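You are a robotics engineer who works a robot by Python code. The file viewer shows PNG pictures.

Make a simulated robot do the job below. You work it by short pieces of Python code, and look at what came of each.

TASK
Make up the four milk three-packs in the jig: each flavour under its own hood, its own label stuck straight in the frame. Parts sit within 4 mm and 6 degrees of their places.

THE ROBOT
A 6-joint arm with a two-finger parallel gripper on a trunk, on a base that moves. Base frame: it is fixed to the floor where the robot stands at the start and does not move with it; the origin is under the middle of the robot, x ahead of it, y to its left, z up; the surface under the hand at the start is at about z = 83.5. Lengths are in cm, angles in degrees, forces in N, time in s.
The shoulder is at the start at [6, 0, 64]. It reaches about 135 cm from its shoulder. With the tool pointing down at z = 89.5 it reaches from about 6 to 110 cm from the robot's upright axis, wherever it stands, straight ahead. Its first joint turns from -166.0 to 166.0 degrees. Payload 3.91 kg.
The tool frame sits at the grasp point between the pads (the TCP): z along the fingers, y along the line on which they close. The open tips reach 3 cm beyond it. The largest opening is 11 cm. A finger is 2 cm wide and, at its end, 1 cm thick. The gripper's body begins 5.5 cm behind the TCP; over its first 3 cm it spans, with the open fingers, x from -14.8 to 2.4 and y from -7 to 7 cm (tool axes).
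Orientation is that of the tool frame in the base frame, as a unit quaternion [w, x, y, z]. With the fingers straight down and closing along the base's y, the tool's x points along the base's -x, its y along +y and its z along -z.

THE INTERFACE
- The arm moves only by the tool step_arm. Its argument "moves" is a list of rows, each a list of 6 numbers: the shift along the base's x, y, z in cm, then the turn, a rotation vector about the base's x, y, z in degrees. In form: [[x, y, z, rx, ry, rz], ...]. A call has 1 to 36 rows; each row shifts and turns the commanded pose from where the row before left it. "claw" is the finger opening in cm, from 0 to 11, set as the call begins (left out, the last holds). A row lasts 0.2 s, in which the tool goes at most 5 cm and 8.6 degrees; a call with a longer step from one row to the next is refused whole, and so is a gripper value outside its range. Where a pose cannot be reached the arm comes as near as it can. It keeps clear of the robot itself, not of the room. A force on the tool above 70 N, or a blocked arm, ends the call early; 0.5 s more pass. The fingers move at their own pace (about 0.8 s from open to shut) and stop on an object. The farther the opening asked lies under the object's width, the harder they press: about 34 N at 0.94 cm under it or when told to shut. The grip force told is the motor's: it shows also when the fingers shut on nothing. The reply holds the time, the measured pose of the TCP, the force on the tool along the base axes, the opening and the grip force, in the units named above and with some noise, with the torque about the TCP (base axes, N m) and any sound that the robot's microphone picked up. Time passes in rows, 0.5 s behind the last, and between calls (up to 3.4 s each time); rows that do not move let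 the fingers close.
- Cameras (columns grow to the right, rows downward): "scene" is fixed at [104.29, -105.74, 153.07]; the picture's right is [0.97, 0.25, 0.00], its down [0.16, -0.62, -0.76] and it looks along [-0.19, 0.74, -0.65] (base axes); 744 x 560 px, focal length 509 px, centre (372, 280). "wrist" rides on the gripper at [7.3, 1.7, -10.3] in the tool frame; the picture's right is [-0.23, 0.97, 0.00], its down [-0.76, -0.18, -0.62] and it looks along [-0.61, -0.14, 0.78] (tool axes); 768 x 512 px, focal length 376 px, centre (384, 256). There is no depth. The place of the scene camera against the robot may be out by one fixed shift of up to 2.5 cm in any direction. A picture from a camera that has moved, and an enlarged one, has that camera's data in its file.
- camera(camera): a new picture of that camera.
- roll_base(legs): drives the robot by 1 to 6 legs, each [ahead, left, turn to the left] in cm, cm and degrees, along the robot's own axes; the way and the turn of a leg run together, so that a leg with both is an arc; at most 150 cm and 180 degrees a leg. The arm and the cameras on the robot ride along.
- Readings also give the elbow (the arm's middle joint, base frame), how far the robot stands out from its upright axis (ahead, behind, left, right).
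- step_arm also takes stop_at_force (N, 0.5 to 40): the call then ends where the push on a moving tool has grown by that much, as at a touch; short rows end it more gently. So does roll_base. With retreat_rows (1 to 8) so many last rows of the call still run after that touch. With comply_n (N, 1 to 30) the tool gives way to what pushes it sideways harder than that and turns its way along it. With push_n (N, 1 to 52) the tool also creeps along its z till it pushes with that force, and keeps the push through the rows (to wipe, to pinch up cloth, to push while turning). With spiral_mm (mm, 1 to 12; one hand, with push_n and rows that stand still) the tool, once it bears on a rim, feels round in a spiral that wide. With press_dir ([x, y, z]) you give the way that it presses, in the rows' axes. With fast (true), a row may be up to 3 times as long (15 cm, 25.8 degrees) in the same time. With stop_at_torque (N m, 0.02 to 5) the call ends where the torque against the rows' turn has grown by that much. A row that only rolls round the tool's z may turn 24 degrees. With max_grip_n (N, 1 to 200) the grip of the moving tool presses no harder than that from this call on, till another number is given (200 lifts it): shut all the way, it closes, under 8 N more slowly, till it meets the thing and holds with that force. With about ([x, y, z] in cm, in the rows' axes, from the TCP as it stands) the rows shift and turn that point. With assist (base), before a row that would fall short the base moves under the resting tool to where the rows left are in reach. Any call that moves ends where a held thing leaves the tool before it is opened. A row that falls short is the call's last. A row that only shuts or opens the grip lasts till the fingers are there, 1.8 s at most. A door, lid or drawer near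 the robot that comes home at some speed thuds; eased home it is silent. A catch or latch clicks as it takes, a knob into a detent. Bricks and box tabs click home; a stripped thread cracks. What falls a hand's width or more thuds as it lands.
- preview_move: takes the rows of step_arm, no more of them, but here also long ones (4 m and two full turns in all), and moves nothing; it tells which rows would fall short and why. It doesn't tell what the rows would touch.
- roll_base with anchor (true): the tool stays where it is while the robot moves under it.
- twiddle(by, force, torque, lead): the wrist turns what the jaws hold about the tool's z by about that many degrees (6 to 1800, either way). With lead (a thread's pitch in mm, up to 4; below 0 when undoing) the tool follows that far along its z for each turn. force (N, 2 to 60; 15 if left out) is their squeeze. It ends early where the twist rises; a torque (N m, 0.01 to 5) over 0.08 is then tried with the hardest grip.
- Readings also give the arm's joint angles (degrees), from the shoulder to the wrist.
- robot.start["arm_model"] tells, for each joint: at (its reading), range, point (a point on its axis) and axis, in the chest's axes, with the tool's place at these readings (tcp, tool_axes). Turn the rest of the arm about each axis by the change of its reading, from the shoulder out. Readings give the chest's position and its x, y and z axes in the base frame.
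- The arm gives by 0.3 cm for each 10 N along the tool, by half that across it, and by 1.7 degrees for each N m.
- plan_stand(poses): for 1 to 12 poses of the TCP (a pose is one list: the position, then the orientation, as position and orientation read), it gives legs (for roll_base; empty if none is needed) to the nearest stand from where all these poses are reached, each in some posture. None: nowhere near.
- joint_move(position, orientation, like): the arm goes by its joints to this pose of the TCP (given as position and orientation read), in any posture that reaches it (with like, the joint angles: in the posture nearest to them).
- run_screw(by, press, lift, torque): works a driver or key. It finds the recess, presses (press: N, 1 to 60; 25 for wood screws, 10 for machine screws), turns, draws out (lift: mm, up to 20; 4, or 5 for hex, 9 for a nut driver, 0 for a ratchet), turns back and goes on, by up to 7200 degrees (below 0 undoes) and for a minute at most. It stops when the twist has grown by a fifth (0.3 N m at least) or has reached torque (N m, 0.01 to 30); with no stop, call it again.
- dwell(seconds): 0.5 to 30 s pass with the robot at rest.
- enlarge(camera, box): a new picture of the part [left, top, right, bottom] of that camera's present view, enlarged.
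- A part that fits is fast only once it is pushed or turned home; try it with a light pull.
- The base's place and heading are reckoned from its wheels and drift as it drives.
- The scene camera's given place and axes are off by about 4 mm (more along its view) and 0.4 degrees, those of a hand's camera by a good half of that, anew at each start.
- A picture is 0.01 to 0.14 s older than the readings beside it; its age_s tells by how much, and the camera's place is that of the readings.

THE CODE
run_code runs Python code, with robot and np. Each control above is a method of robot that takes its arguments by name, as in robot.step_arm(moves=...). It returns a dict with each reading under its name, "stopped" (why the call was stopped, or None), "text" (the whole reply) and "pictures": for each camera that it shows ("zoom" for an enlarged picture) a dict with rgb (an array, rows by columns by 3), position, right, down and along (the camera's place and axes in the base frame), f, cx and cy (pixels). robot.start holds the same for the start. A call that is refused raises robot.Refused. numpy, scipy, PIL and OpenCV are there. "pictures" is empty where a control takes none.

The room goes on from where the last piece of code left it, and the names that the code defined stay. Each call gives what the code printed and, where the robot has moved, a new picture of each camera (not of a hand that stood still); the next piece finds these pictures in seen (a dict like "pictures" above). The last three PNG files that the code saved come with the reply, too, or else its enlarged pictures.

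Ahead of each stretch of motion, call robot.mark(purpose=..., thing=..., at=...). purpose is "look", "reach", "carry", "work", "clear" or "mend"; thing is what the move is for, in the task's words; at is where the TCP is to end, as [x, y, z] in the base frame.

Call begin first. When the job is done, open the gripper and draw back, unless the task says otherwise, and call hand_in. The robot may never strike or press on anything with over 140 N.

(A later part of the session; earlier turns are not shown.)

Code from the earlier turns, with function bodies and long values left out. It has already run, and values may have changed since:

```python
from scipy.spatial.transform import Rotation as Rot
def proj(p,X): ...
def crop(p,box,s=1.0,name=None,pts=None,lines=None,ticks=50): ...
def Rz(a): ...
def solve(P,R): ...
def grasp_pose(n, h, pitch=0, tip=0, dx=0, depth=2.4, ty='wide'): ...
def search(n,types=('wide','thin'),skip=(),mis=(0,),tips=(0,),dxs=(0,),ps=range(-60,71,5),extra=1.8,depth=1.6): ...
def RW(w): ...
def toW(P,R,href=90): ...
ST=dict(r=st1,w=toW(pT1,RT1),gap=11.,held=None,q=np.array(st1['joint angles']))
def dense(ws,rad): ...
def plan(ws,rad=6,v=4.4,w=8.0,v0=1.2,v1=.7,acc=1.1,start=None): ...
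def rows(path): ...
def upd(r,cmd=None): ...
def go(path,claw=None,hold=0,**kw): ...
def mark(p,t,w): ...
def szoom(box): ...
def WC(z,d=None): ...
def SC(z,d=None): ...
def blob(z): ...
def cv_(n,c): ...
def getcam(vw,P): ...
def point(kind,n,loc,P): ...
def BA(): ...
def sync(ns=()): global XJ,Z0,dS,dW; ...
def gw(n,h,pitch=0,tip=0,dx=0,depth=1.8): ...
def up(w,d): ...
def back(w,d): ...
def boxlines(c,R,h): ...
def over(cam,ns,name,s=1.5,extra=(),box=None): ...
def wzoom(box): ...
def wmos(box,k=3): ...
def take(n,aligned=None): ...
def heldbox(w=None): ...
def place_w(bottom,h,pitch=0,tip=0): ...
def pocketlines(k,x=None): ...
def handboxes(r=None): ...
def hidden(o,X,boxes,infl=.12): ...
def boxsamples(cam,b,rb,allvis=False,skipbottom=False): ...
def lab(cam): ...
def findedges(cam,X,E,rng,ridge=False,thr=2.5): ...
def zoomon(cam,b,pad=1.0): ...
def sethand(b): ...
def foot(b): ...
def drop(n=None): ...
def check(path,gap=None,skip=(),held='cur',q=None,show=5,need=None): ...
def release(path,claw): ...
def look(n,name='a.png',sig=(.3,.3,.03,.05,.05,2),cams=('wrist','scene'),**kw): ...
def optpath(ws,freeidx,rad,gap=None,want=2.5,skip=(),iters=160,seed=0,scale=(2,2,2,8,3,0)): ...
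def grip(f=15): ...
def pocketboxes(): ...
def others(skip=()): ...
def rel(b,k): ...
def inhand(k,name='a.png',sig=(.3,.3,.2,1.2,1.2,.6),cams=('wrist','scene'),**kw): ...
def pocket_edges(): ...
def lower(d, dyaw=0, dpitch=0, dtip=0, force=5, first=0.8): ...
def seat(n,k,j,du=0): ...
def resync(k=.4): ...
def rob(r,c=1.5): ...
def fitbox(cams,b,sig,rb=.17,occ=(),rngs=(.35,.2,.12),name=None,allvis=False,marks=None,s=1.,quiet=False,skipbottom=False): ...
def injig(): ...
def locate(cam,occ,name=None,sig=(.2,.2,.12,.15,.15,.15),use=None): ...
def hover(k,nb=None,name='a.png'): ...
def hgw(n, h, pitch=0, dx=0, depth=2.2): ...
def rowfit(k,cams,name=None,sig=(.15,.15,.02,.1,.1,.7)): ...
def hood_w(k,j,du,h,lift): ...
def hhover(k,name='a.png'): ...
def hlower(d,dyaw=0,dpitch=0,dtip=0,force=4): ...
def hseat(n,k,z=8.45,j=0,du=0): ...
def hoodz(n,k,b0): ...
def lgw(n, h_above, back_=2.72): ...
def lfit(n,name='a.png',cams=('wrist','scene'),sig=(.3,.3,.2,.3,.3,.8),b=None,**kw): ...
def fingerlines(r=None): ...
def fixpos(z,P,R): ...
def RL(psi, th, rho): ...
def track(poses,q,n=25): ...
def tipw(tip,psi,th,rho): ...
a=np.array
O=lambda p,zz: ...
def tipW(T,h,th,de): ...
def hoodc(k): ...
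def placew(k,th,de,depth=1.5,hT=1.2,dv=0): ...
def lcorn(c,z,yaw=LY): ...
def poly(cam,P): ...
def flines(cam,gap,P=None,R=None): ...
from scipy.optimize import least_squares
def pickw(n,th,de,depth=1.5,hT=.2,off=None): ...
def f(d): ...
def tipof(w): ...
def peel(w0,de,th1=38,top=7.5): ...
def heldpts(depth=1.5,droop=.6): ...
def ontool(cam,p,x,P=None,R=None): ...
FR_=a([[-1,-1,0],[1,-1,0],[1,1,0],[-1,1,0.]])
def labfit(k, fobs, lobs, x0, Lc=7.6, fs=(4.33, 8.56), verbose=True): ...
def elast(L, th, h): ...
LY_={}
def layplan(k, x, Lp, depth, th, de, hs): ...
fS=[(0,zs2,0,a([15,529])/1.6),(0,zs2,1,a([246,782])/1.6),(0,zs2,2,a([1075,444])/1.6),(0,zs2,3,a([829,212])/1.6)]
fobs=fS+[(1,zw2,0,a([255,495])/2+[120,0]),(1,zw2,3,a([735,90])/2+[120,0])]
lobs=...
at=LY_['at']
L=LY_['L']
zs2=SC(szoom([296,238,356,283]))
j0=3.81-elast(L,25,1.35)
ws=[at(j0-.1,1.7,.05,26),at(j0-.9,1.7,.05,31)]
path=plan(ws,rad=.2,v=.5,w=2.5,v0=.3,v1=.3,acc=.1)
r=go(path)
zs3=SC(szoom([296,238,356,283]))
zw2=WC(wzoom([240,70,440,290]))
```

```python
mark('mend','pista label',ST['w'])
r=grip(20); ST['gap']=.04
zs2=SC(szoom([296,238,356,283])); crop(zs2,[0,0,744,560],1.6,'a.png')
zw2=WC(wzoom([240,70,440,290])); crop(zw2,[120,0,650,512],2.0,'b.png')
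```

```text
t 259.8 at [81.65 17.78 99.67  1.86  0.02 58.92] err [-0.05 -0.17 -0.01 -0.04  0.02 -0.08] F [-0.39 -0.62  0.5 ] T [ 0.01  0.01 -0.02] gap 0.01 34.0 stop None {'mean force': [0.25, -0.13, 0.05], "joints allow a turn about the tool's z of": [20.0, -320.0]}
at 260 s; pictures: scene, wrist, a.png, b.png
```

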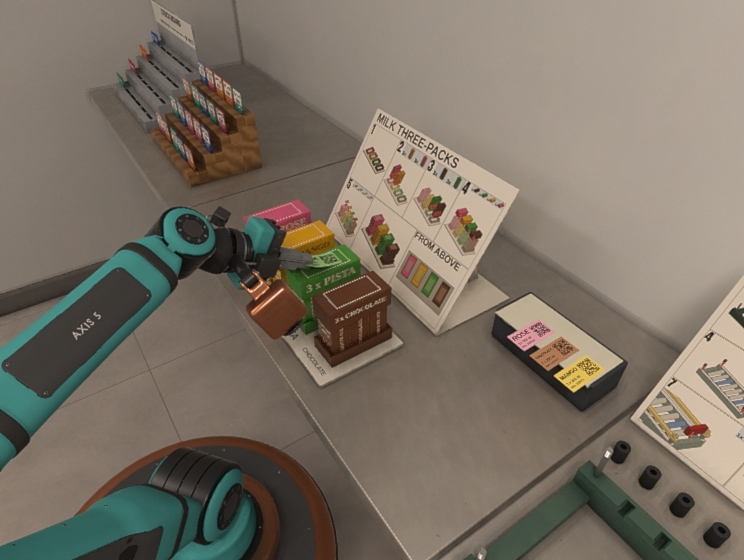

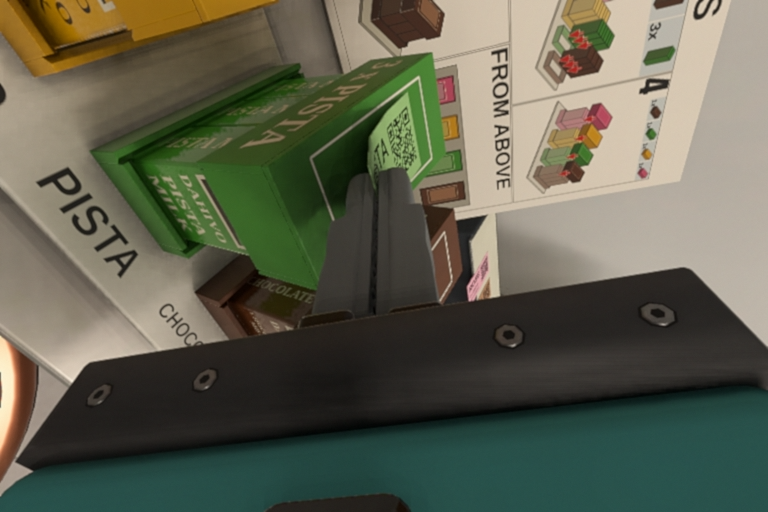

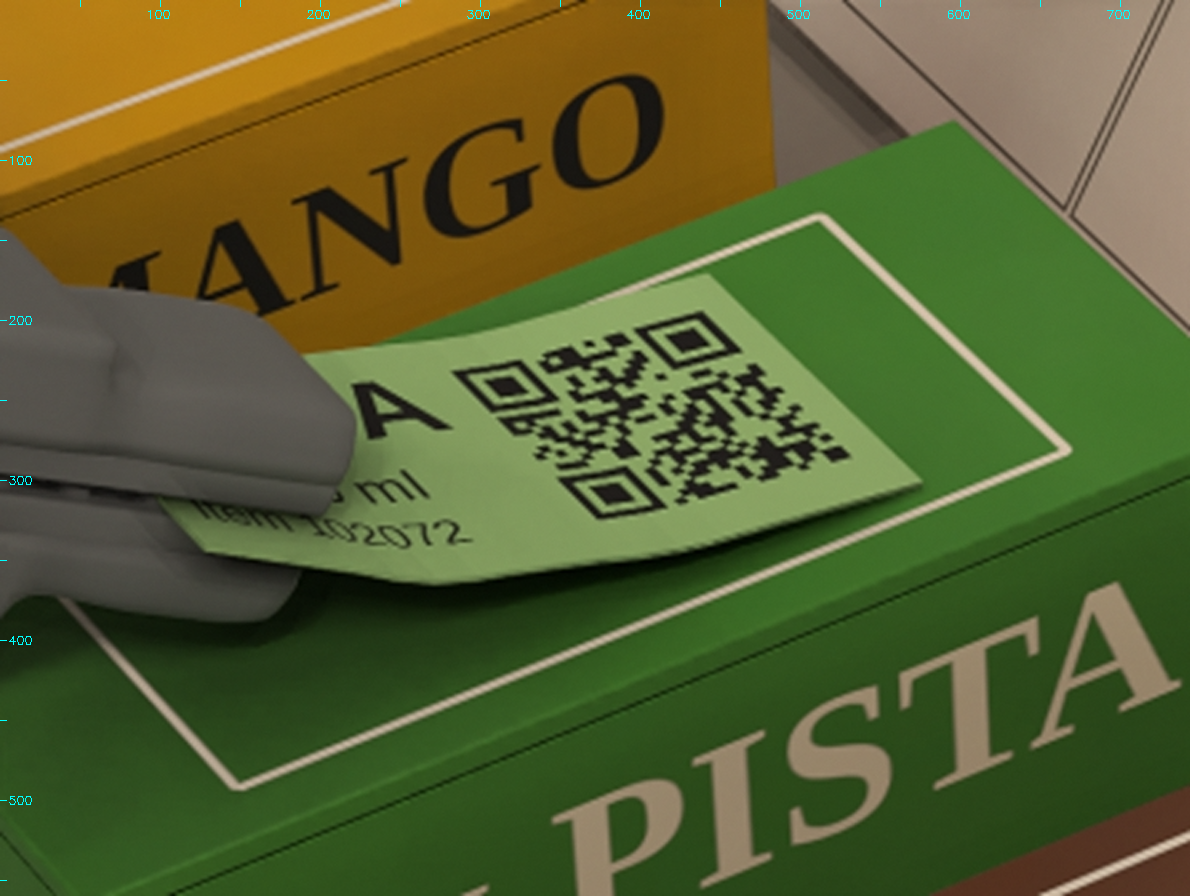

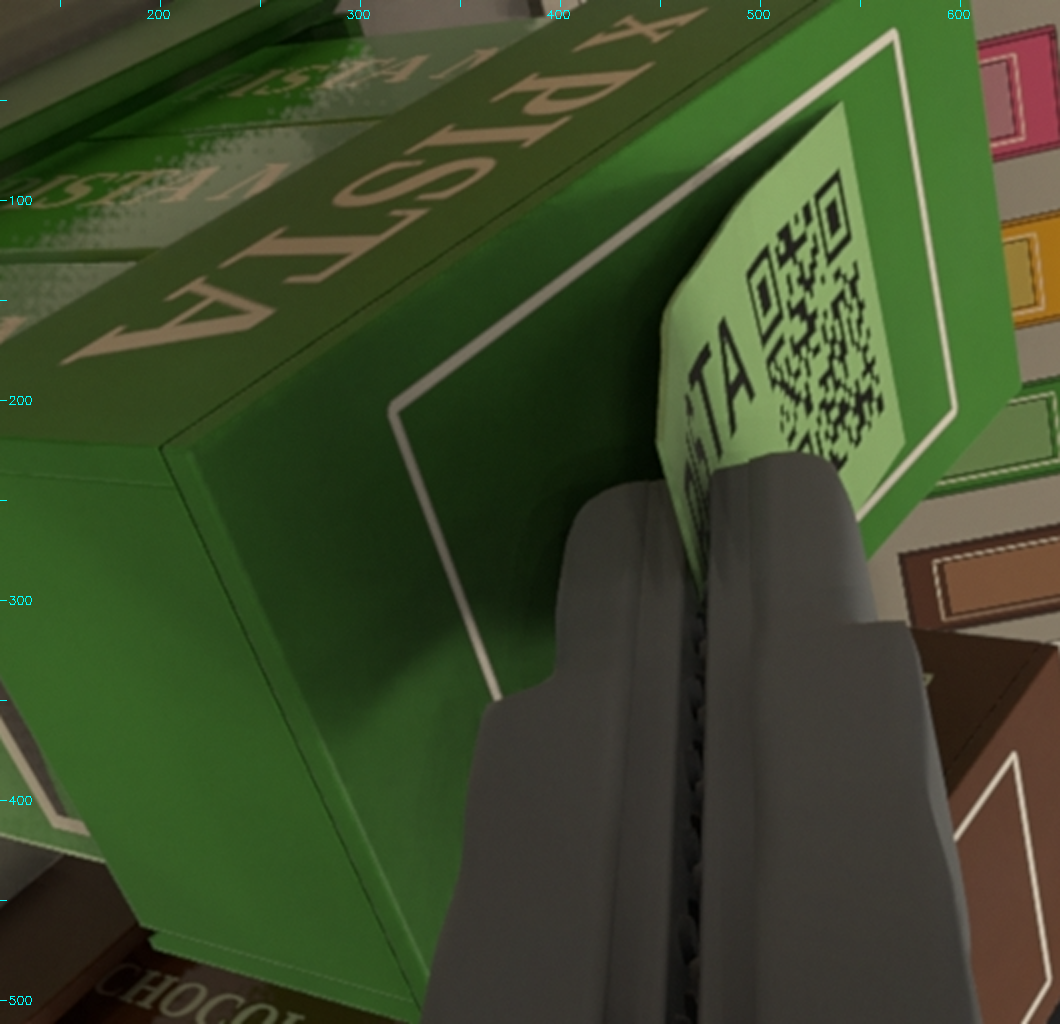

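```python
fS=[(0,zs2,0,a([238,787])/1.6*0+a([9,532])/1.6),(0,zs2,1,a([238,787])/1.6),(0,zs2,2,a([1068,449])/1.6),(0,zs2,3,a([822,216])/1.6)][1:]
fobs=fS+[(1,zw2,0,a([393,411])/2+[120,0]),(1,zw2,3,a([893,34])/2+[120,0]),(1,zw2,2,a([954,410])/2+[120,0])]
lobs=[(0,zs2,1,a([205,550])/1.6),(0,zs2,2,a([923,481])/1.6),(0,zs2,3,a([707,273])/1.6),(1,zw2,3,a([843,101])/2+[120,0]),(1,zw2,2,a([905,442])/2+[120,0]),(1,zw2,0,a([659,443])/2+[120,0])]
x3,Lp3=labfit(2,fobs,lobs,[0,0,1.5,0,-20,0],Lc=7.5)
print((tipof(ST['w'])-hoodc(2))@Rz(1.09))
```

```text
label centre/yaw,pitch,roll [ -0.05  -0.65   1.23  -0.13 -18.2   -0.07] sd [0.01 0.02 0.02 0.17 0.19 0.35]
scene shift [-0.03 -0.07 -0.06  0.02 -0.16  0.11] wrist shift [ 0.35 -0.02  0.03 -0.1  -0.01  0.26]
corners NL,NR,FR,FL
 [[-1.96 -4.2   2.4 ]
 [ 1.85 -4.21  2.4 ]
 [ 1.87  2.91  0.06]
 [-1.94  2.92  0.05]]
[ 0.   0.1  0.1  0.5 -0.4  0.   0.  -0.3  0.3 -0.2  0.3  0.2 -0.  -0.  -0.2 -0.3  0.4 -0.4 -0.4  0.1 -0.2  0.1  0.   0.1 -0.1 -0.2 -0.2  0.  -0.4
  0.3  1.2 -0.1  0.1 -0.2 -0.   0.7 -0. ]
[ 0.39 -2.67  1.63]
at 260 s; pictures: none, as the robot has not moved
```

```python
def chainX(th,h,depth=1.38,c=2.54):
    # three-cell strip: first cell clamped at th, far edge on the hood
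    from scipy.optimize import brentq
    t=np.radians(th); l1=c-depth; h1=h-l1*np.sin(t)
    f=lambda m:c*np.sin(t-2*m)+c*np.sin(max(t-3*m,0))-h1
    m=brentq(f,-.3,t/2+.05); return l1*np.cos(t)+c*np.cos(t-2*m)+c*np.cos(max(t-3*m,0)),h1
print([(th,h,np.round(chainX(th,h),2),round(elast(6.24,th,h),2)) for th,h in ((31,1.69),(31,1.9),(40,1.6),(50,1.25),(55,1.2),(60,1.2))])
LY_['off']=a([.44,.35,-.06]); hd=ST['w'][3]
def at(j,h,th,u=0,de=0,k=None,hd_=None):
    k=LY_['k'] if k is None else k
    return tipW(hoodc(k)+Rz(1.09)@(a([u,j,h])+LY_['off']),hd if hd_ is None else hd_,th,de)
ws=[at(3.85-chainX(th,h)[0],h,th) for th,h in ((31,1.9),(40,1.6),(50,1.25))]
path=plan(ws,rad=.2,v=.5,w=3.5,v0=.3,v1=.2,acc=.1); check(path,.04,held=None); print(np.round(path,2))
mark('mend','pista label',path[-1])
r=go(path)
zs2=SC(szoom([296,238,356,283])); crop(zs2,[0,0,744,560],1.6,'a.png')
zw2=WC(wzoom([280,70,520,290])); crop(zw2,[100,0,680,512],2.0,'b.png')
```

```text
[(31, 1.69, array([5.94, 1.09]), np.float64(5.96)), (31, 1.9, array([5.9, 1.3]), np.float64(5.91)), (40, 1.6, array([5.87, 0.85]), np.float64(5.91)), (50, 1.25, array([5.8 , 0.36]), np.float64(5.91)), (55, 1.2, array([5.73, 0.25]), np.float64(5.89)), (60, 1.2, array([5.65, 0.2 ]), np.float64(5.85))]
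rows 9 joint margin 8 dq/row 5 q [-27. -41.   0. 132. -20.  54. 122.] [(0.52, 'hP', 'fing', 9), (0.92, 'P1', 'fing', 9), (1.02, 'P3', 'fing', 9), (3.48, 'P2', 'fing', 9), (5.36, 'hC', 'fing', 8)]
[[81.7  17.95 99.68  1.9   0.   59.  ]
 [81.71 18.29 99.75  1.9   0.   59.  ]
 [81.72 18.71 99.84  1.9   0.   59.  ]
 [81.73 19.02 99.91  1.9   0.   56.11]
 [81.72 19.14 99.94  1.9   0.   52.67]
 [81.72 19.27 99.96  1.9   0.   49.27]
 [81.71 19.39 99.98  1.9   0.   46.24]
 [81.71 19.51 99.98  1.9   0.   43.69]
 [81.71 19.6  99.98  1.9   0.   41.61]
 [81.71 19.67 99.99  1.9   0.   40.  ]]
t 262.0 at [81.58 19.59 99.82  2.12  0.22 39.9 ] err [-0.12 -0.07 -0.17  0.22  0.22 -0.1 ] F [ 0.33 -0.37 -0.3 ] T [0. 0. 0.] gap 0.02 33.2 stop None {"joints allow a turn about the tool's z of": [50.0, -290.0]}
at 262 s; pictures: scene, wrist, a.png, b.png
```

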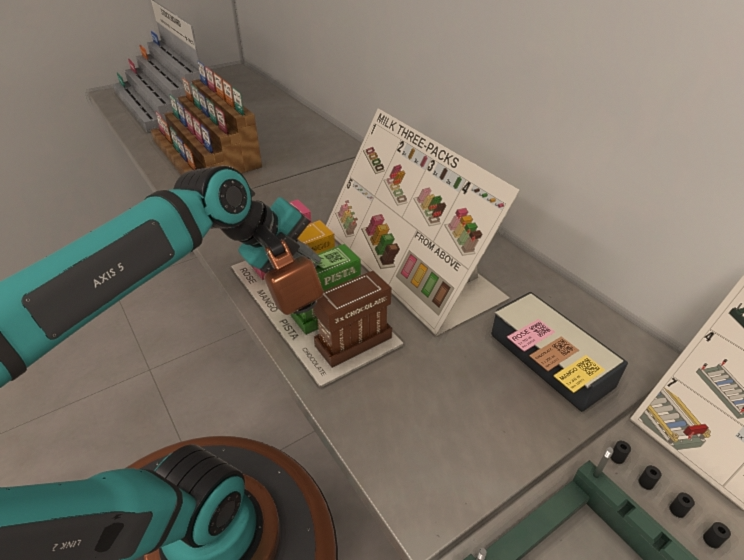

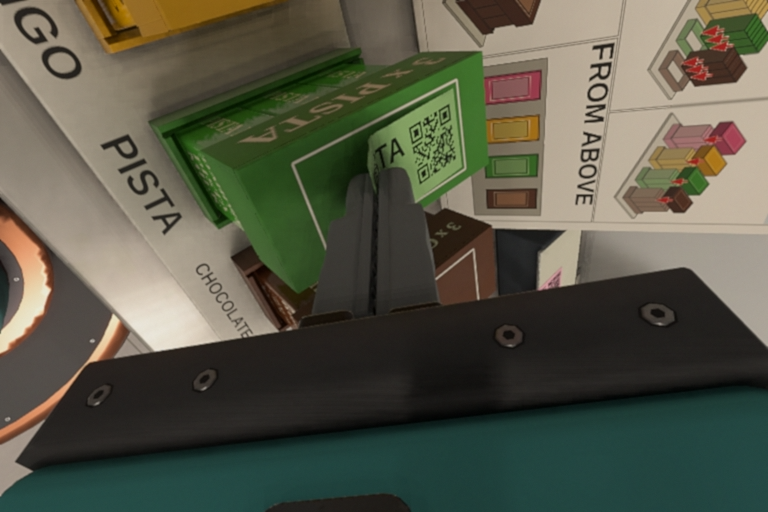

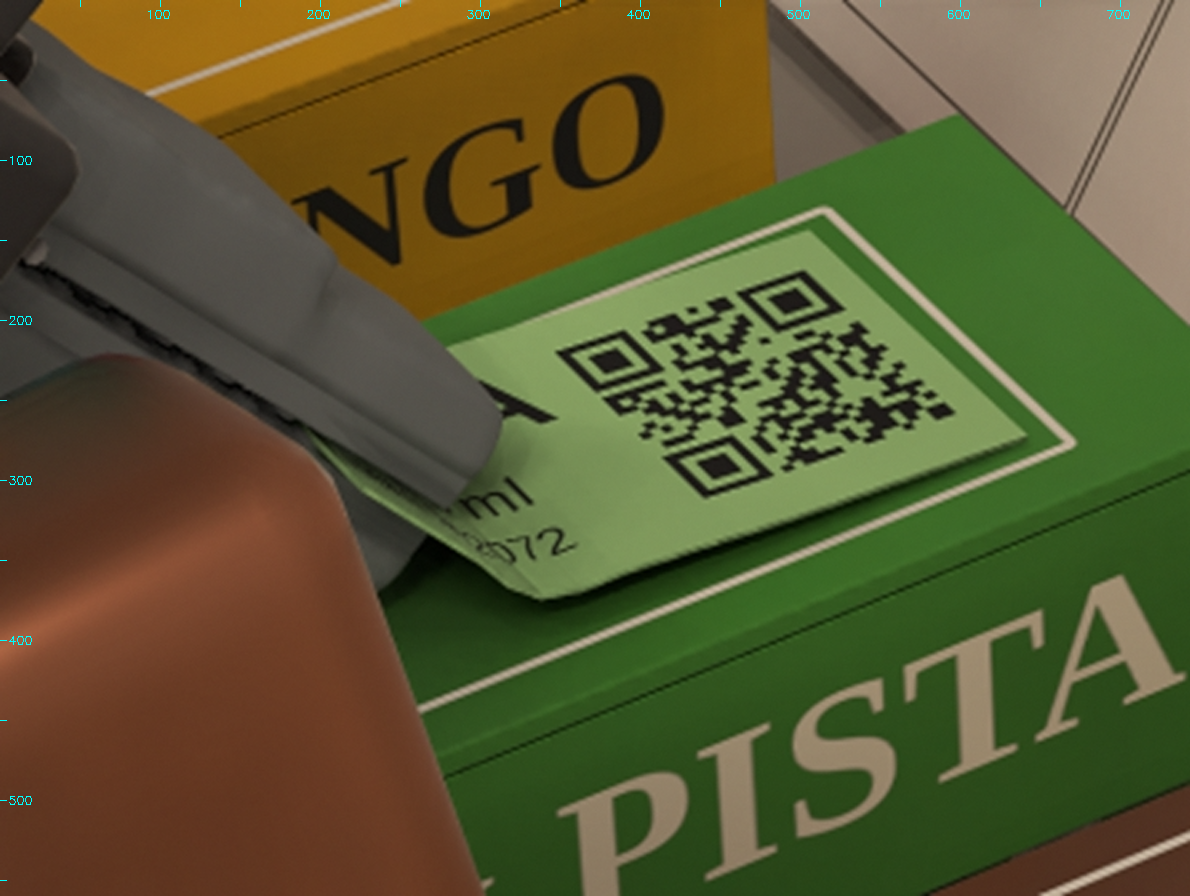

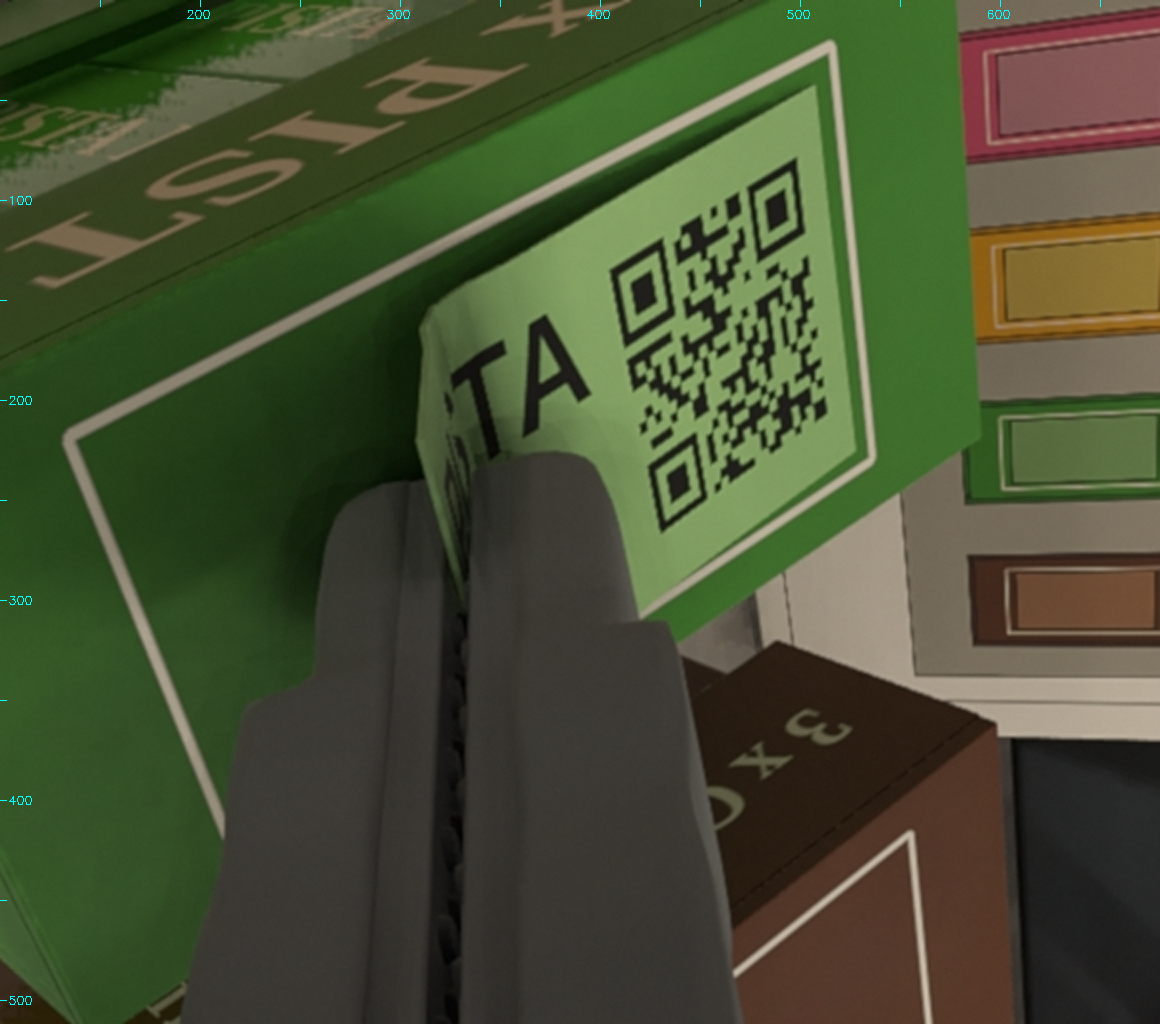

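```python
def ptfit(k,fobs,pts,fs=(4.33,8.56)):
    C=hoodc(k); Rh=Rz(1.09); n=len(pts)
    def res(x):
        r=[]
        def pr(g,cam,Ph):
            d=x[6*g:6*g+6]; return proj(cam,C+Rh@(Rot.from_rotvec(np.radians(d[3:])).apply(Ph)+d[:3]))[0]
        def sc(cam): return np.linalg.norm(C-cam['position'])/cam['f']/.02
        for g,cam,i,p in fobs: r+=list((pr(g,cam,FR_[i]*[fs[0]/2,fs[1]/2,0])-p)*sc(cam))
        for m,ob in enumerate(pts):
            for g,cam,p in ob: r+=list((pr(g,cam,x[12+3*m:15+3*m])-p)*sc(cam))
            r.append((x[14+3*m]-.04)/(5 if len(ob)>1 else .01))
        for g in (0,1): r+=list(x[6*g:3+6*g]/.3)+list(x[3+6*g:6+6*g]/.4)
        return a(r)
    s=least_squares(res,np.zeros(12+3*n)); print('scene shift',s.x[:6],'wrist shift',s.x[6:12],'rms',np.sqrt(np.mean(s.fun**2)).round(2)); print(s.x[12:].reshape(-1,3)); return s.x
S_=lambda x,y:a([x,y])/1.6; W_=lambda x,y:a([x,y])/2+[100,0]
fobs=[(0,zs2,2,S_(1074,442)),(0,zs2,3,S_(825,210)),(1,zw2,0,W_(68,438)),(1,zw2,3,W_(831,46)),(1,zw2,2,W_(871,459))]
x=ptfit(2,fobs,[[(0,zs2,S_(808,230)),(1,zw2,W_(816,85))],[(0,zs2,S_(1027,436)),(1,zw2,W_(856,449))],[(0,zs2,S_(545,599))],[(1,zw2,W_(428,312))]])
```

```text
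scene shift [-0.01 -0.02 -0.    0.03 -0.15  0.19] wrist shift [ 0.28  0.02 -0.13 -0.1   0.01  0.25] rms 0.32
[[-1.92  3.95  0.06]
 [ 1.88  3.97  0.05]
 [ 1.48 -0.85  0.04]
 [-1.73 -0.9   0.04]]
at 262 s; pictures: none, as the robot has not moved
```

```python
mark('clear','pista label',ST['w'])
r=robot.step_arm(moves=[[0.]*6],claw=.7); upd(r,ST['w']); ST['held']=None; ST['gap']=.7
zs2=SC(szoom([296,238,356,283])); crop(zs2,[0,0,744,560],1.6,'a.png')
zw2=WC(wzoom([280,70,520,290])); crop(zw2,[100,0,680,512],2.0,'b.png')
```

```text
t 262.6 at [ 81.56  19.6  100.02   1.93  -0.01  39.95] err [-0.14 -0.07  0.03  0.03 -0.01 -0.05] F [ 0.39 -0.59 -0.2 ] T [0.   0.03 0.01] gap 0.65 0.0 stop None {'mean force': [0.15, 0.18, 0.6], "joints allow a turn about the tool's z of": [50.0, -290.0]}
at 263 s; pictures: scene, wrist, a.png, b.png
```

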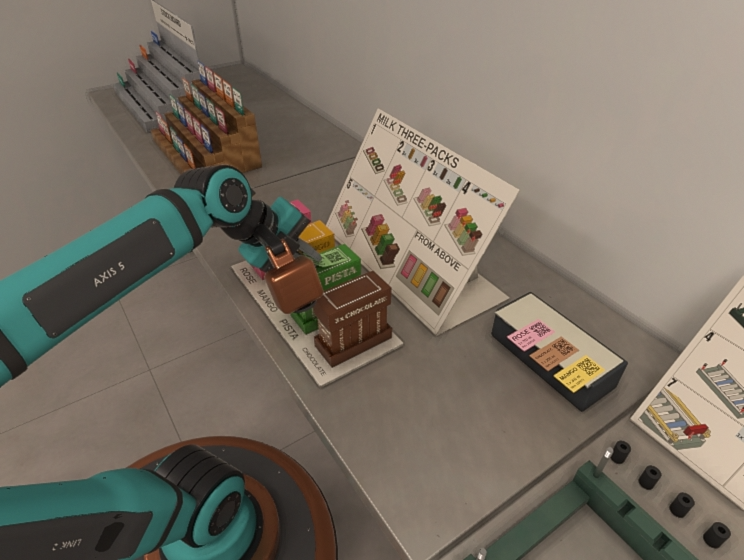

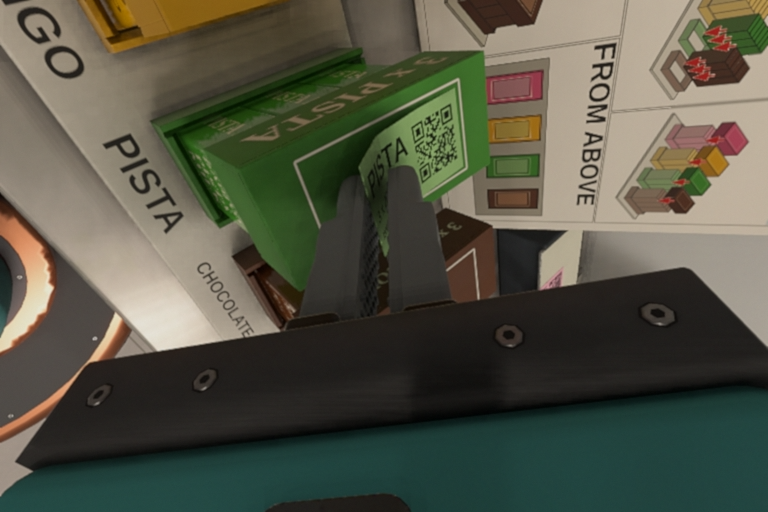

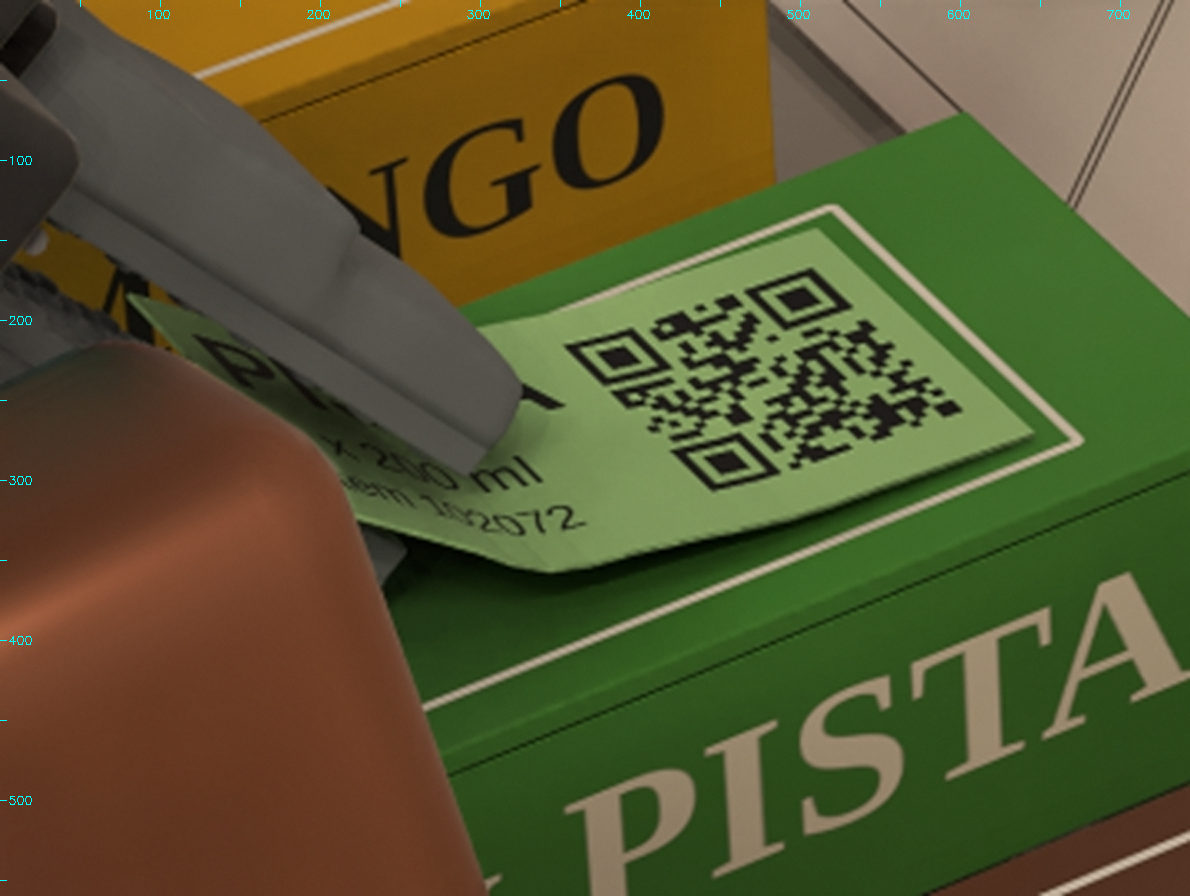

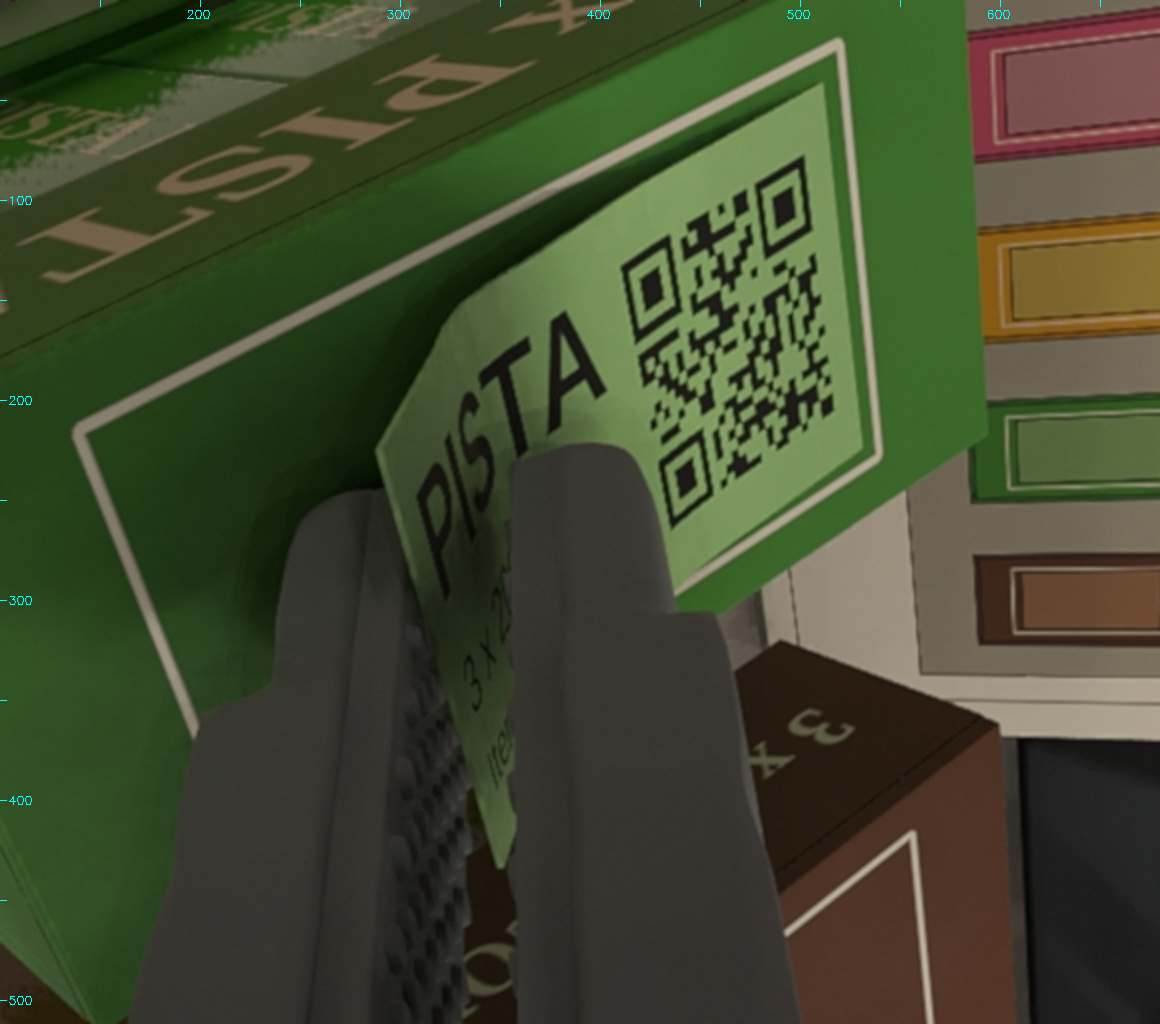

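```python
j0=3.85-chainX(50,1.25)[0]
ws=[at(j0-1.0,1.3,56)]
path=plan(ws,rad=.2,v=.5,w=3,v0=.3,v1=.3,acc=.1); print(np.round(path,2))
r=go(path)
zs2=SC(szoom([296,238,356,283])); crop(zs2,[0,0,744,560],1.6,'a.png')
zw2=WC(wzoom([280,70,520,290])); crop(zw2,[100,0,680,512],2.0,'b.png')
```

```text
[[ 81.71  19.67  99.99   1.9    0.    40.  ]
 [ 81.71  19.43 100.07   1.9    0.    38.06]
 [ 81.71  19.15 100.15   1.9    0.    35.86]
 [ 81.72  18.92 100.23   1.9    0.    34.  ]]
t 264.1 at [ 81.63  18.88 100.11   1.84  -0.24  33.83] err [-0.09 -0.04 -0.12 -0.06 -0.24 -0.17] F [ 0.07 -0.07 -0.2 ] T [-0.   -0.03  0.  ] gap 0.65 0.1 stop None {"joints allow a turn about the tool's z of": [50.0, -290.0]}
at 264 s; pictures: scene, wrist, a.png, b.png
```

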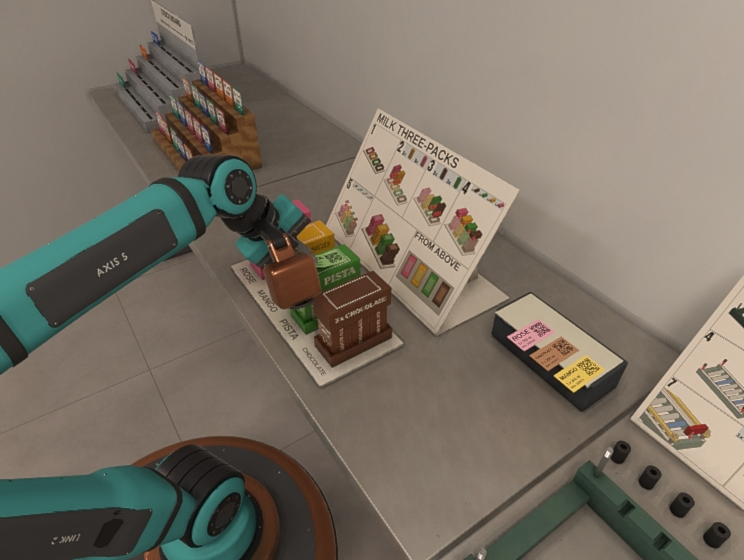

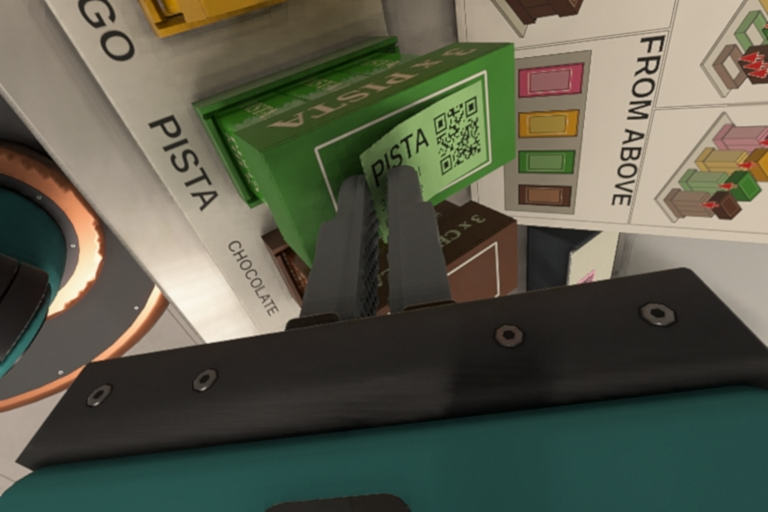

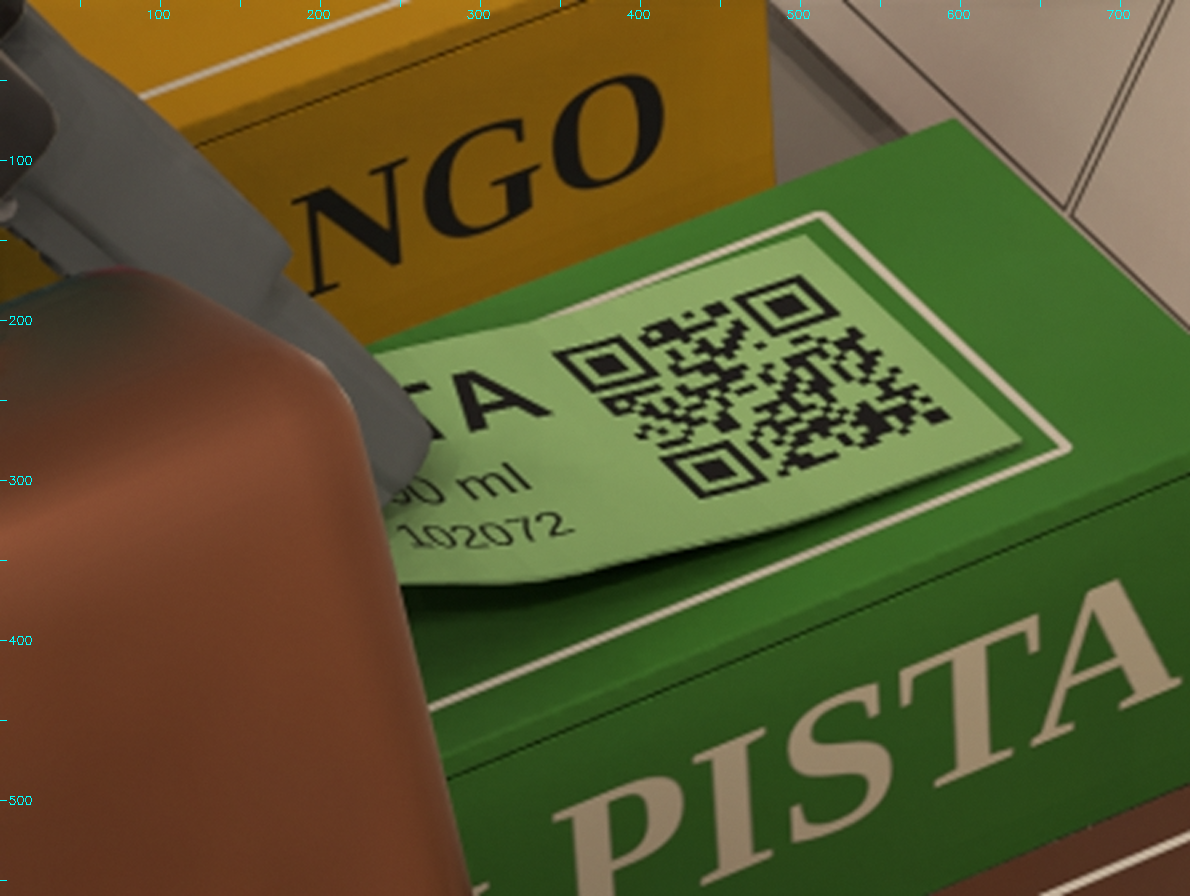

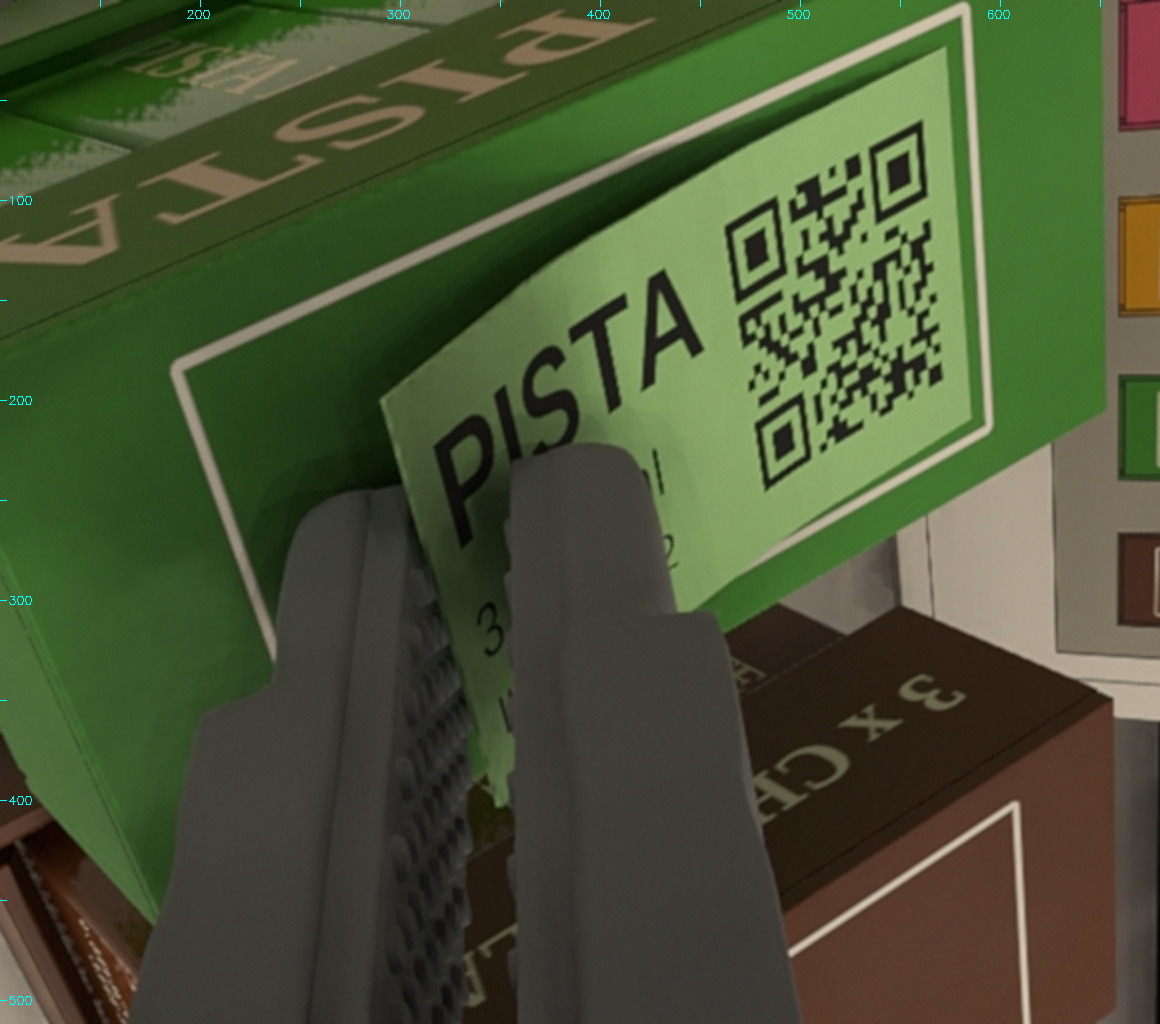

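```python
ws=[at(j0-2.3,1.4,58),at(j0-2.6,2.2,58)]
path=plan(ws,rad=.4,v=.7,w=3,v0=.4,v1=.4,acc=.15); check(path,.7,held=None)
r=go(path)
zs2=SC(szoom([296,238,356,283])); crop(zs2,[0,0,744,560],1.6,'a.png')
zw2=WC(wzoom([300,30,560,250])); crop(zw2,[50,0,720,512],1.8,'b.png')
```

```text
rows 4 joint margin 17 dq/row 1 q [-27. -41.   0. 129. -15.  63. 118.] [(0.5, 'hP', 'fing', 1), (0.9, 'P1', 'fing', 1), (1.87, 'P3', 'fing', 1), (4.29, 'P2', 'fing', 1), (5.35, 'hC', 'fing', 1)]
t 265.3 at [ 81.48  17.52 101.18   2.02   0.2   32.07] err [-0.27  0.11 -0.    0.12  0.2   0.07] F [0.18 0.7  0.4 ] T [0.06 0.   0.  ] gap 0.65 0.1 stop None {"joints allow a turn about the tool's z of": [50.0, -290.0]}
at 265 s; pictures: scene, wrist, a.png, b.png
```

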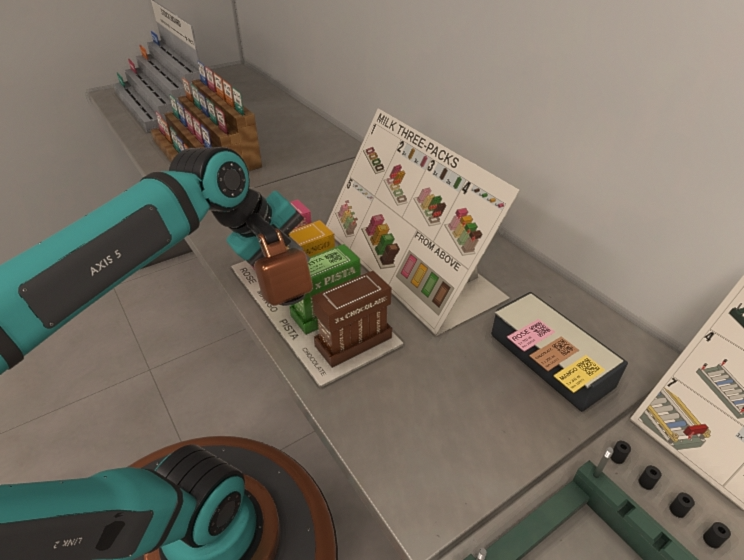

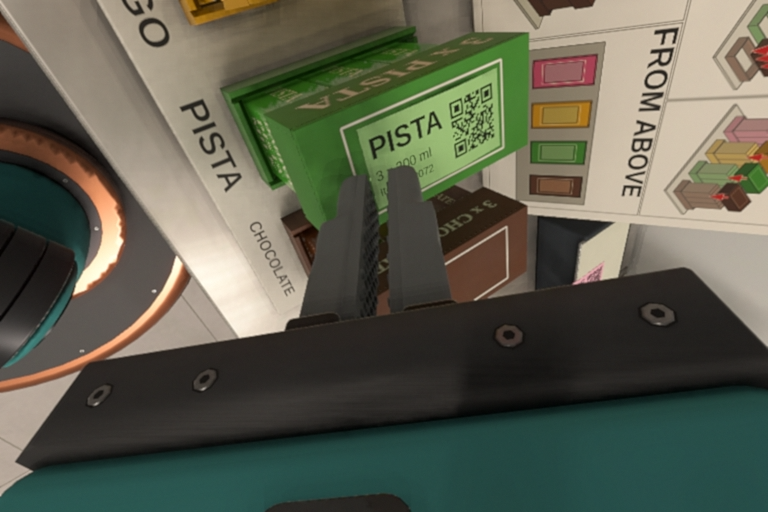

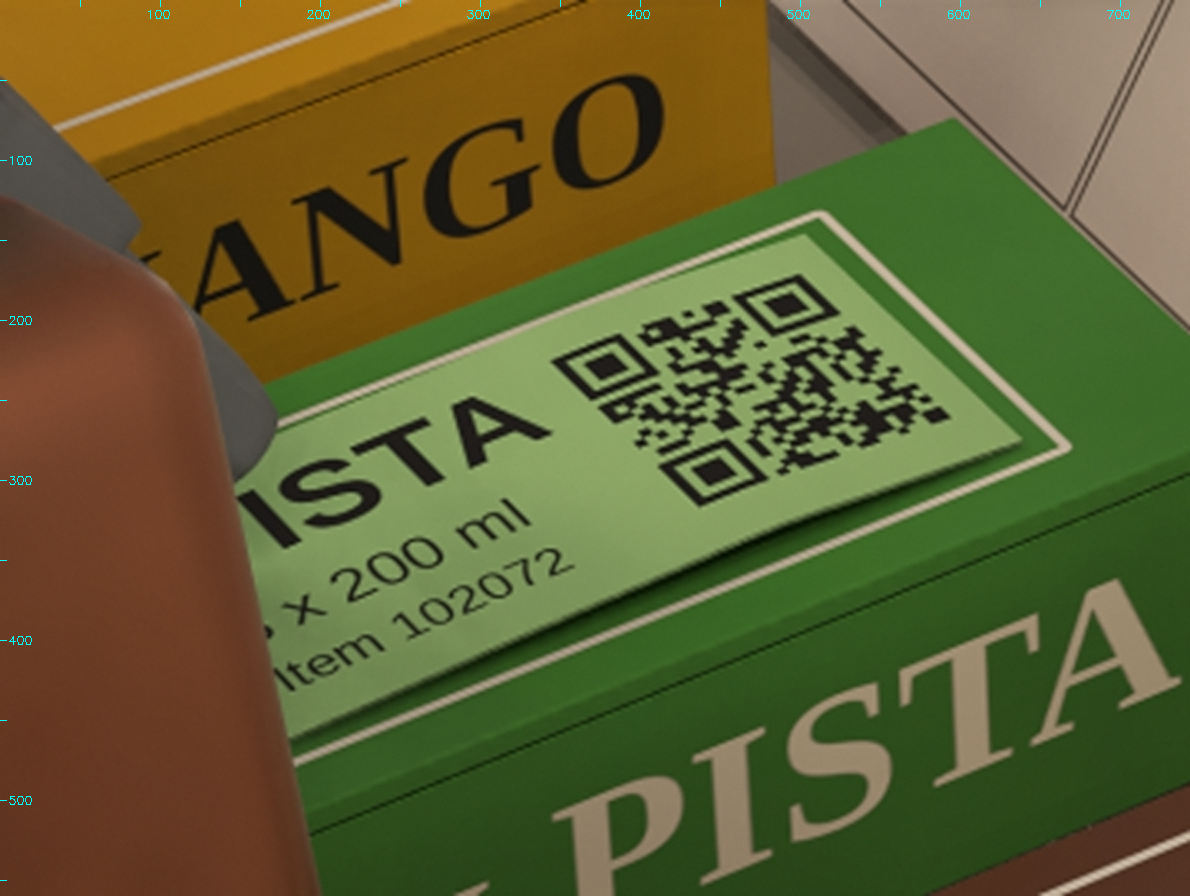

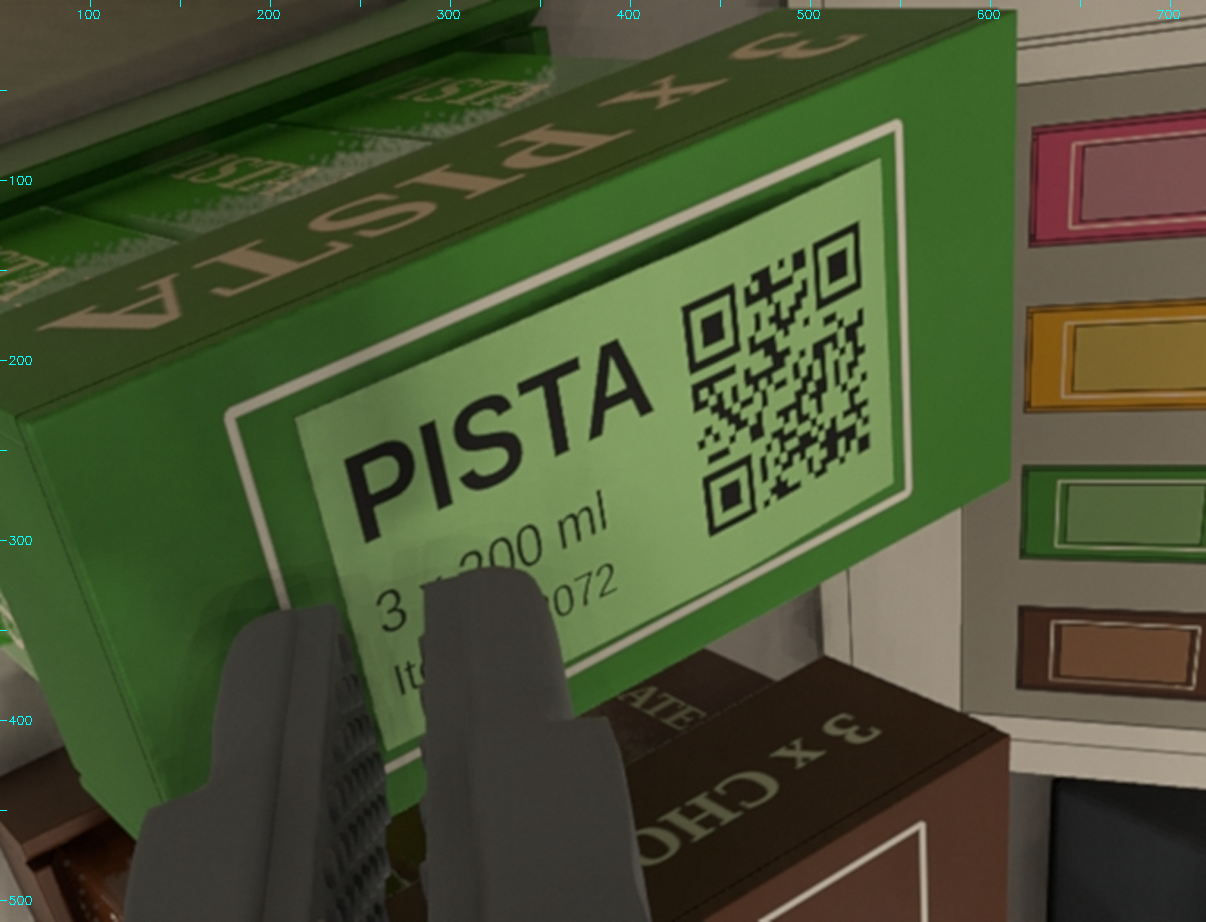

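```python
CO=1.2   # the under finger touches this far behind the tip point
tg=at(2.6+CO,1.15,58,u=.1)
path=plan([at(2.6+CO-.8,2.2,58,u=.1),tg],rad=1.2,v=2.2,w=3,v0=.8,v1=.4,acc=.5); check(path,.7,held=None)
mark('work','pista label',tg)
r=go(path)
def push(n=10,k=4):
    r=robot.step_arm(moves=[[0.]*6]*k,push_n=n,press_dir=[0,0,-1]); upd(r); print(r['text'][-400:]); return r
r=push()
zs2=SC(szoom([296,238,356,283])); crop(zs2,[0,0,744,560],1.6,'a.png')
zw2=WC(wzoom([180,80,480,330])); crop(zw2,[50,0,720,512],1.8,'b.png')
print((tipof(ST['m'])-hoodc(2))@Rz(1.09)-LY_['off'])
```

```text
rows 7 joint margin 19 dq/row 3 q [-19. -33.   0. 126. -11.  56. 111.] [(0.36, 'hP', 'fing', 7), (0.76, 'P2', 'fing', 7), (1.37, 'P3', 'fing', 7), (1.81, 'P1', 'fing', 1), (5.2, 'hC', 'copper', 7)]
t 267.9 at [ 81.57  25.71 100.05   2.03   0.24  31.97] err [-0.12 -0.04 -0.08  0.13  0.24 -0.03] F [-0.89  0.54 -0.3 ] T [-0.01  0.   -0.03] gap 0.65 0.1 stop None {"joints allow a turn about the tool's z of": [60.0, -280.0]}
t 268.9 at [81.65 25.6  99.85  2.01  0.16 32.17] err None F [-0.81  0.75  9.3 ] T [ 0.06  0.01 -0.01] gap 0.57 0.1 stop None {'mean force': [1.25, 0.46, 6.15], "joints allow a turn about the tool's z of": [60.0, -280.0]}
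-0.01]
finger_gap: 0.57
finger_force: 0.1
joint angles: [-19.7, -32.7, 0.0, 126.7, -11.5, 55.6, 111.6]
elbow: [49.66, -94.54, 116.45]
joints allow a turn about the tool's z of: [60.0, -280.0]
robot x, y, heading: [56.71, -73.07, 48.0]
stands out: [44.9, 30.5, 30.5, 30.5]
chest position: [60.48, -68.49, 64.0]
chest axes: [[0.6708, 0.7417, -0.0001], [-0.7417, 0.6708, 0.0002], [0.0003, -0.0001, 1.0]]
[0.07 3.65 0.87]
at 269 s; pictures: scene, wrist, a.png, b.png
```

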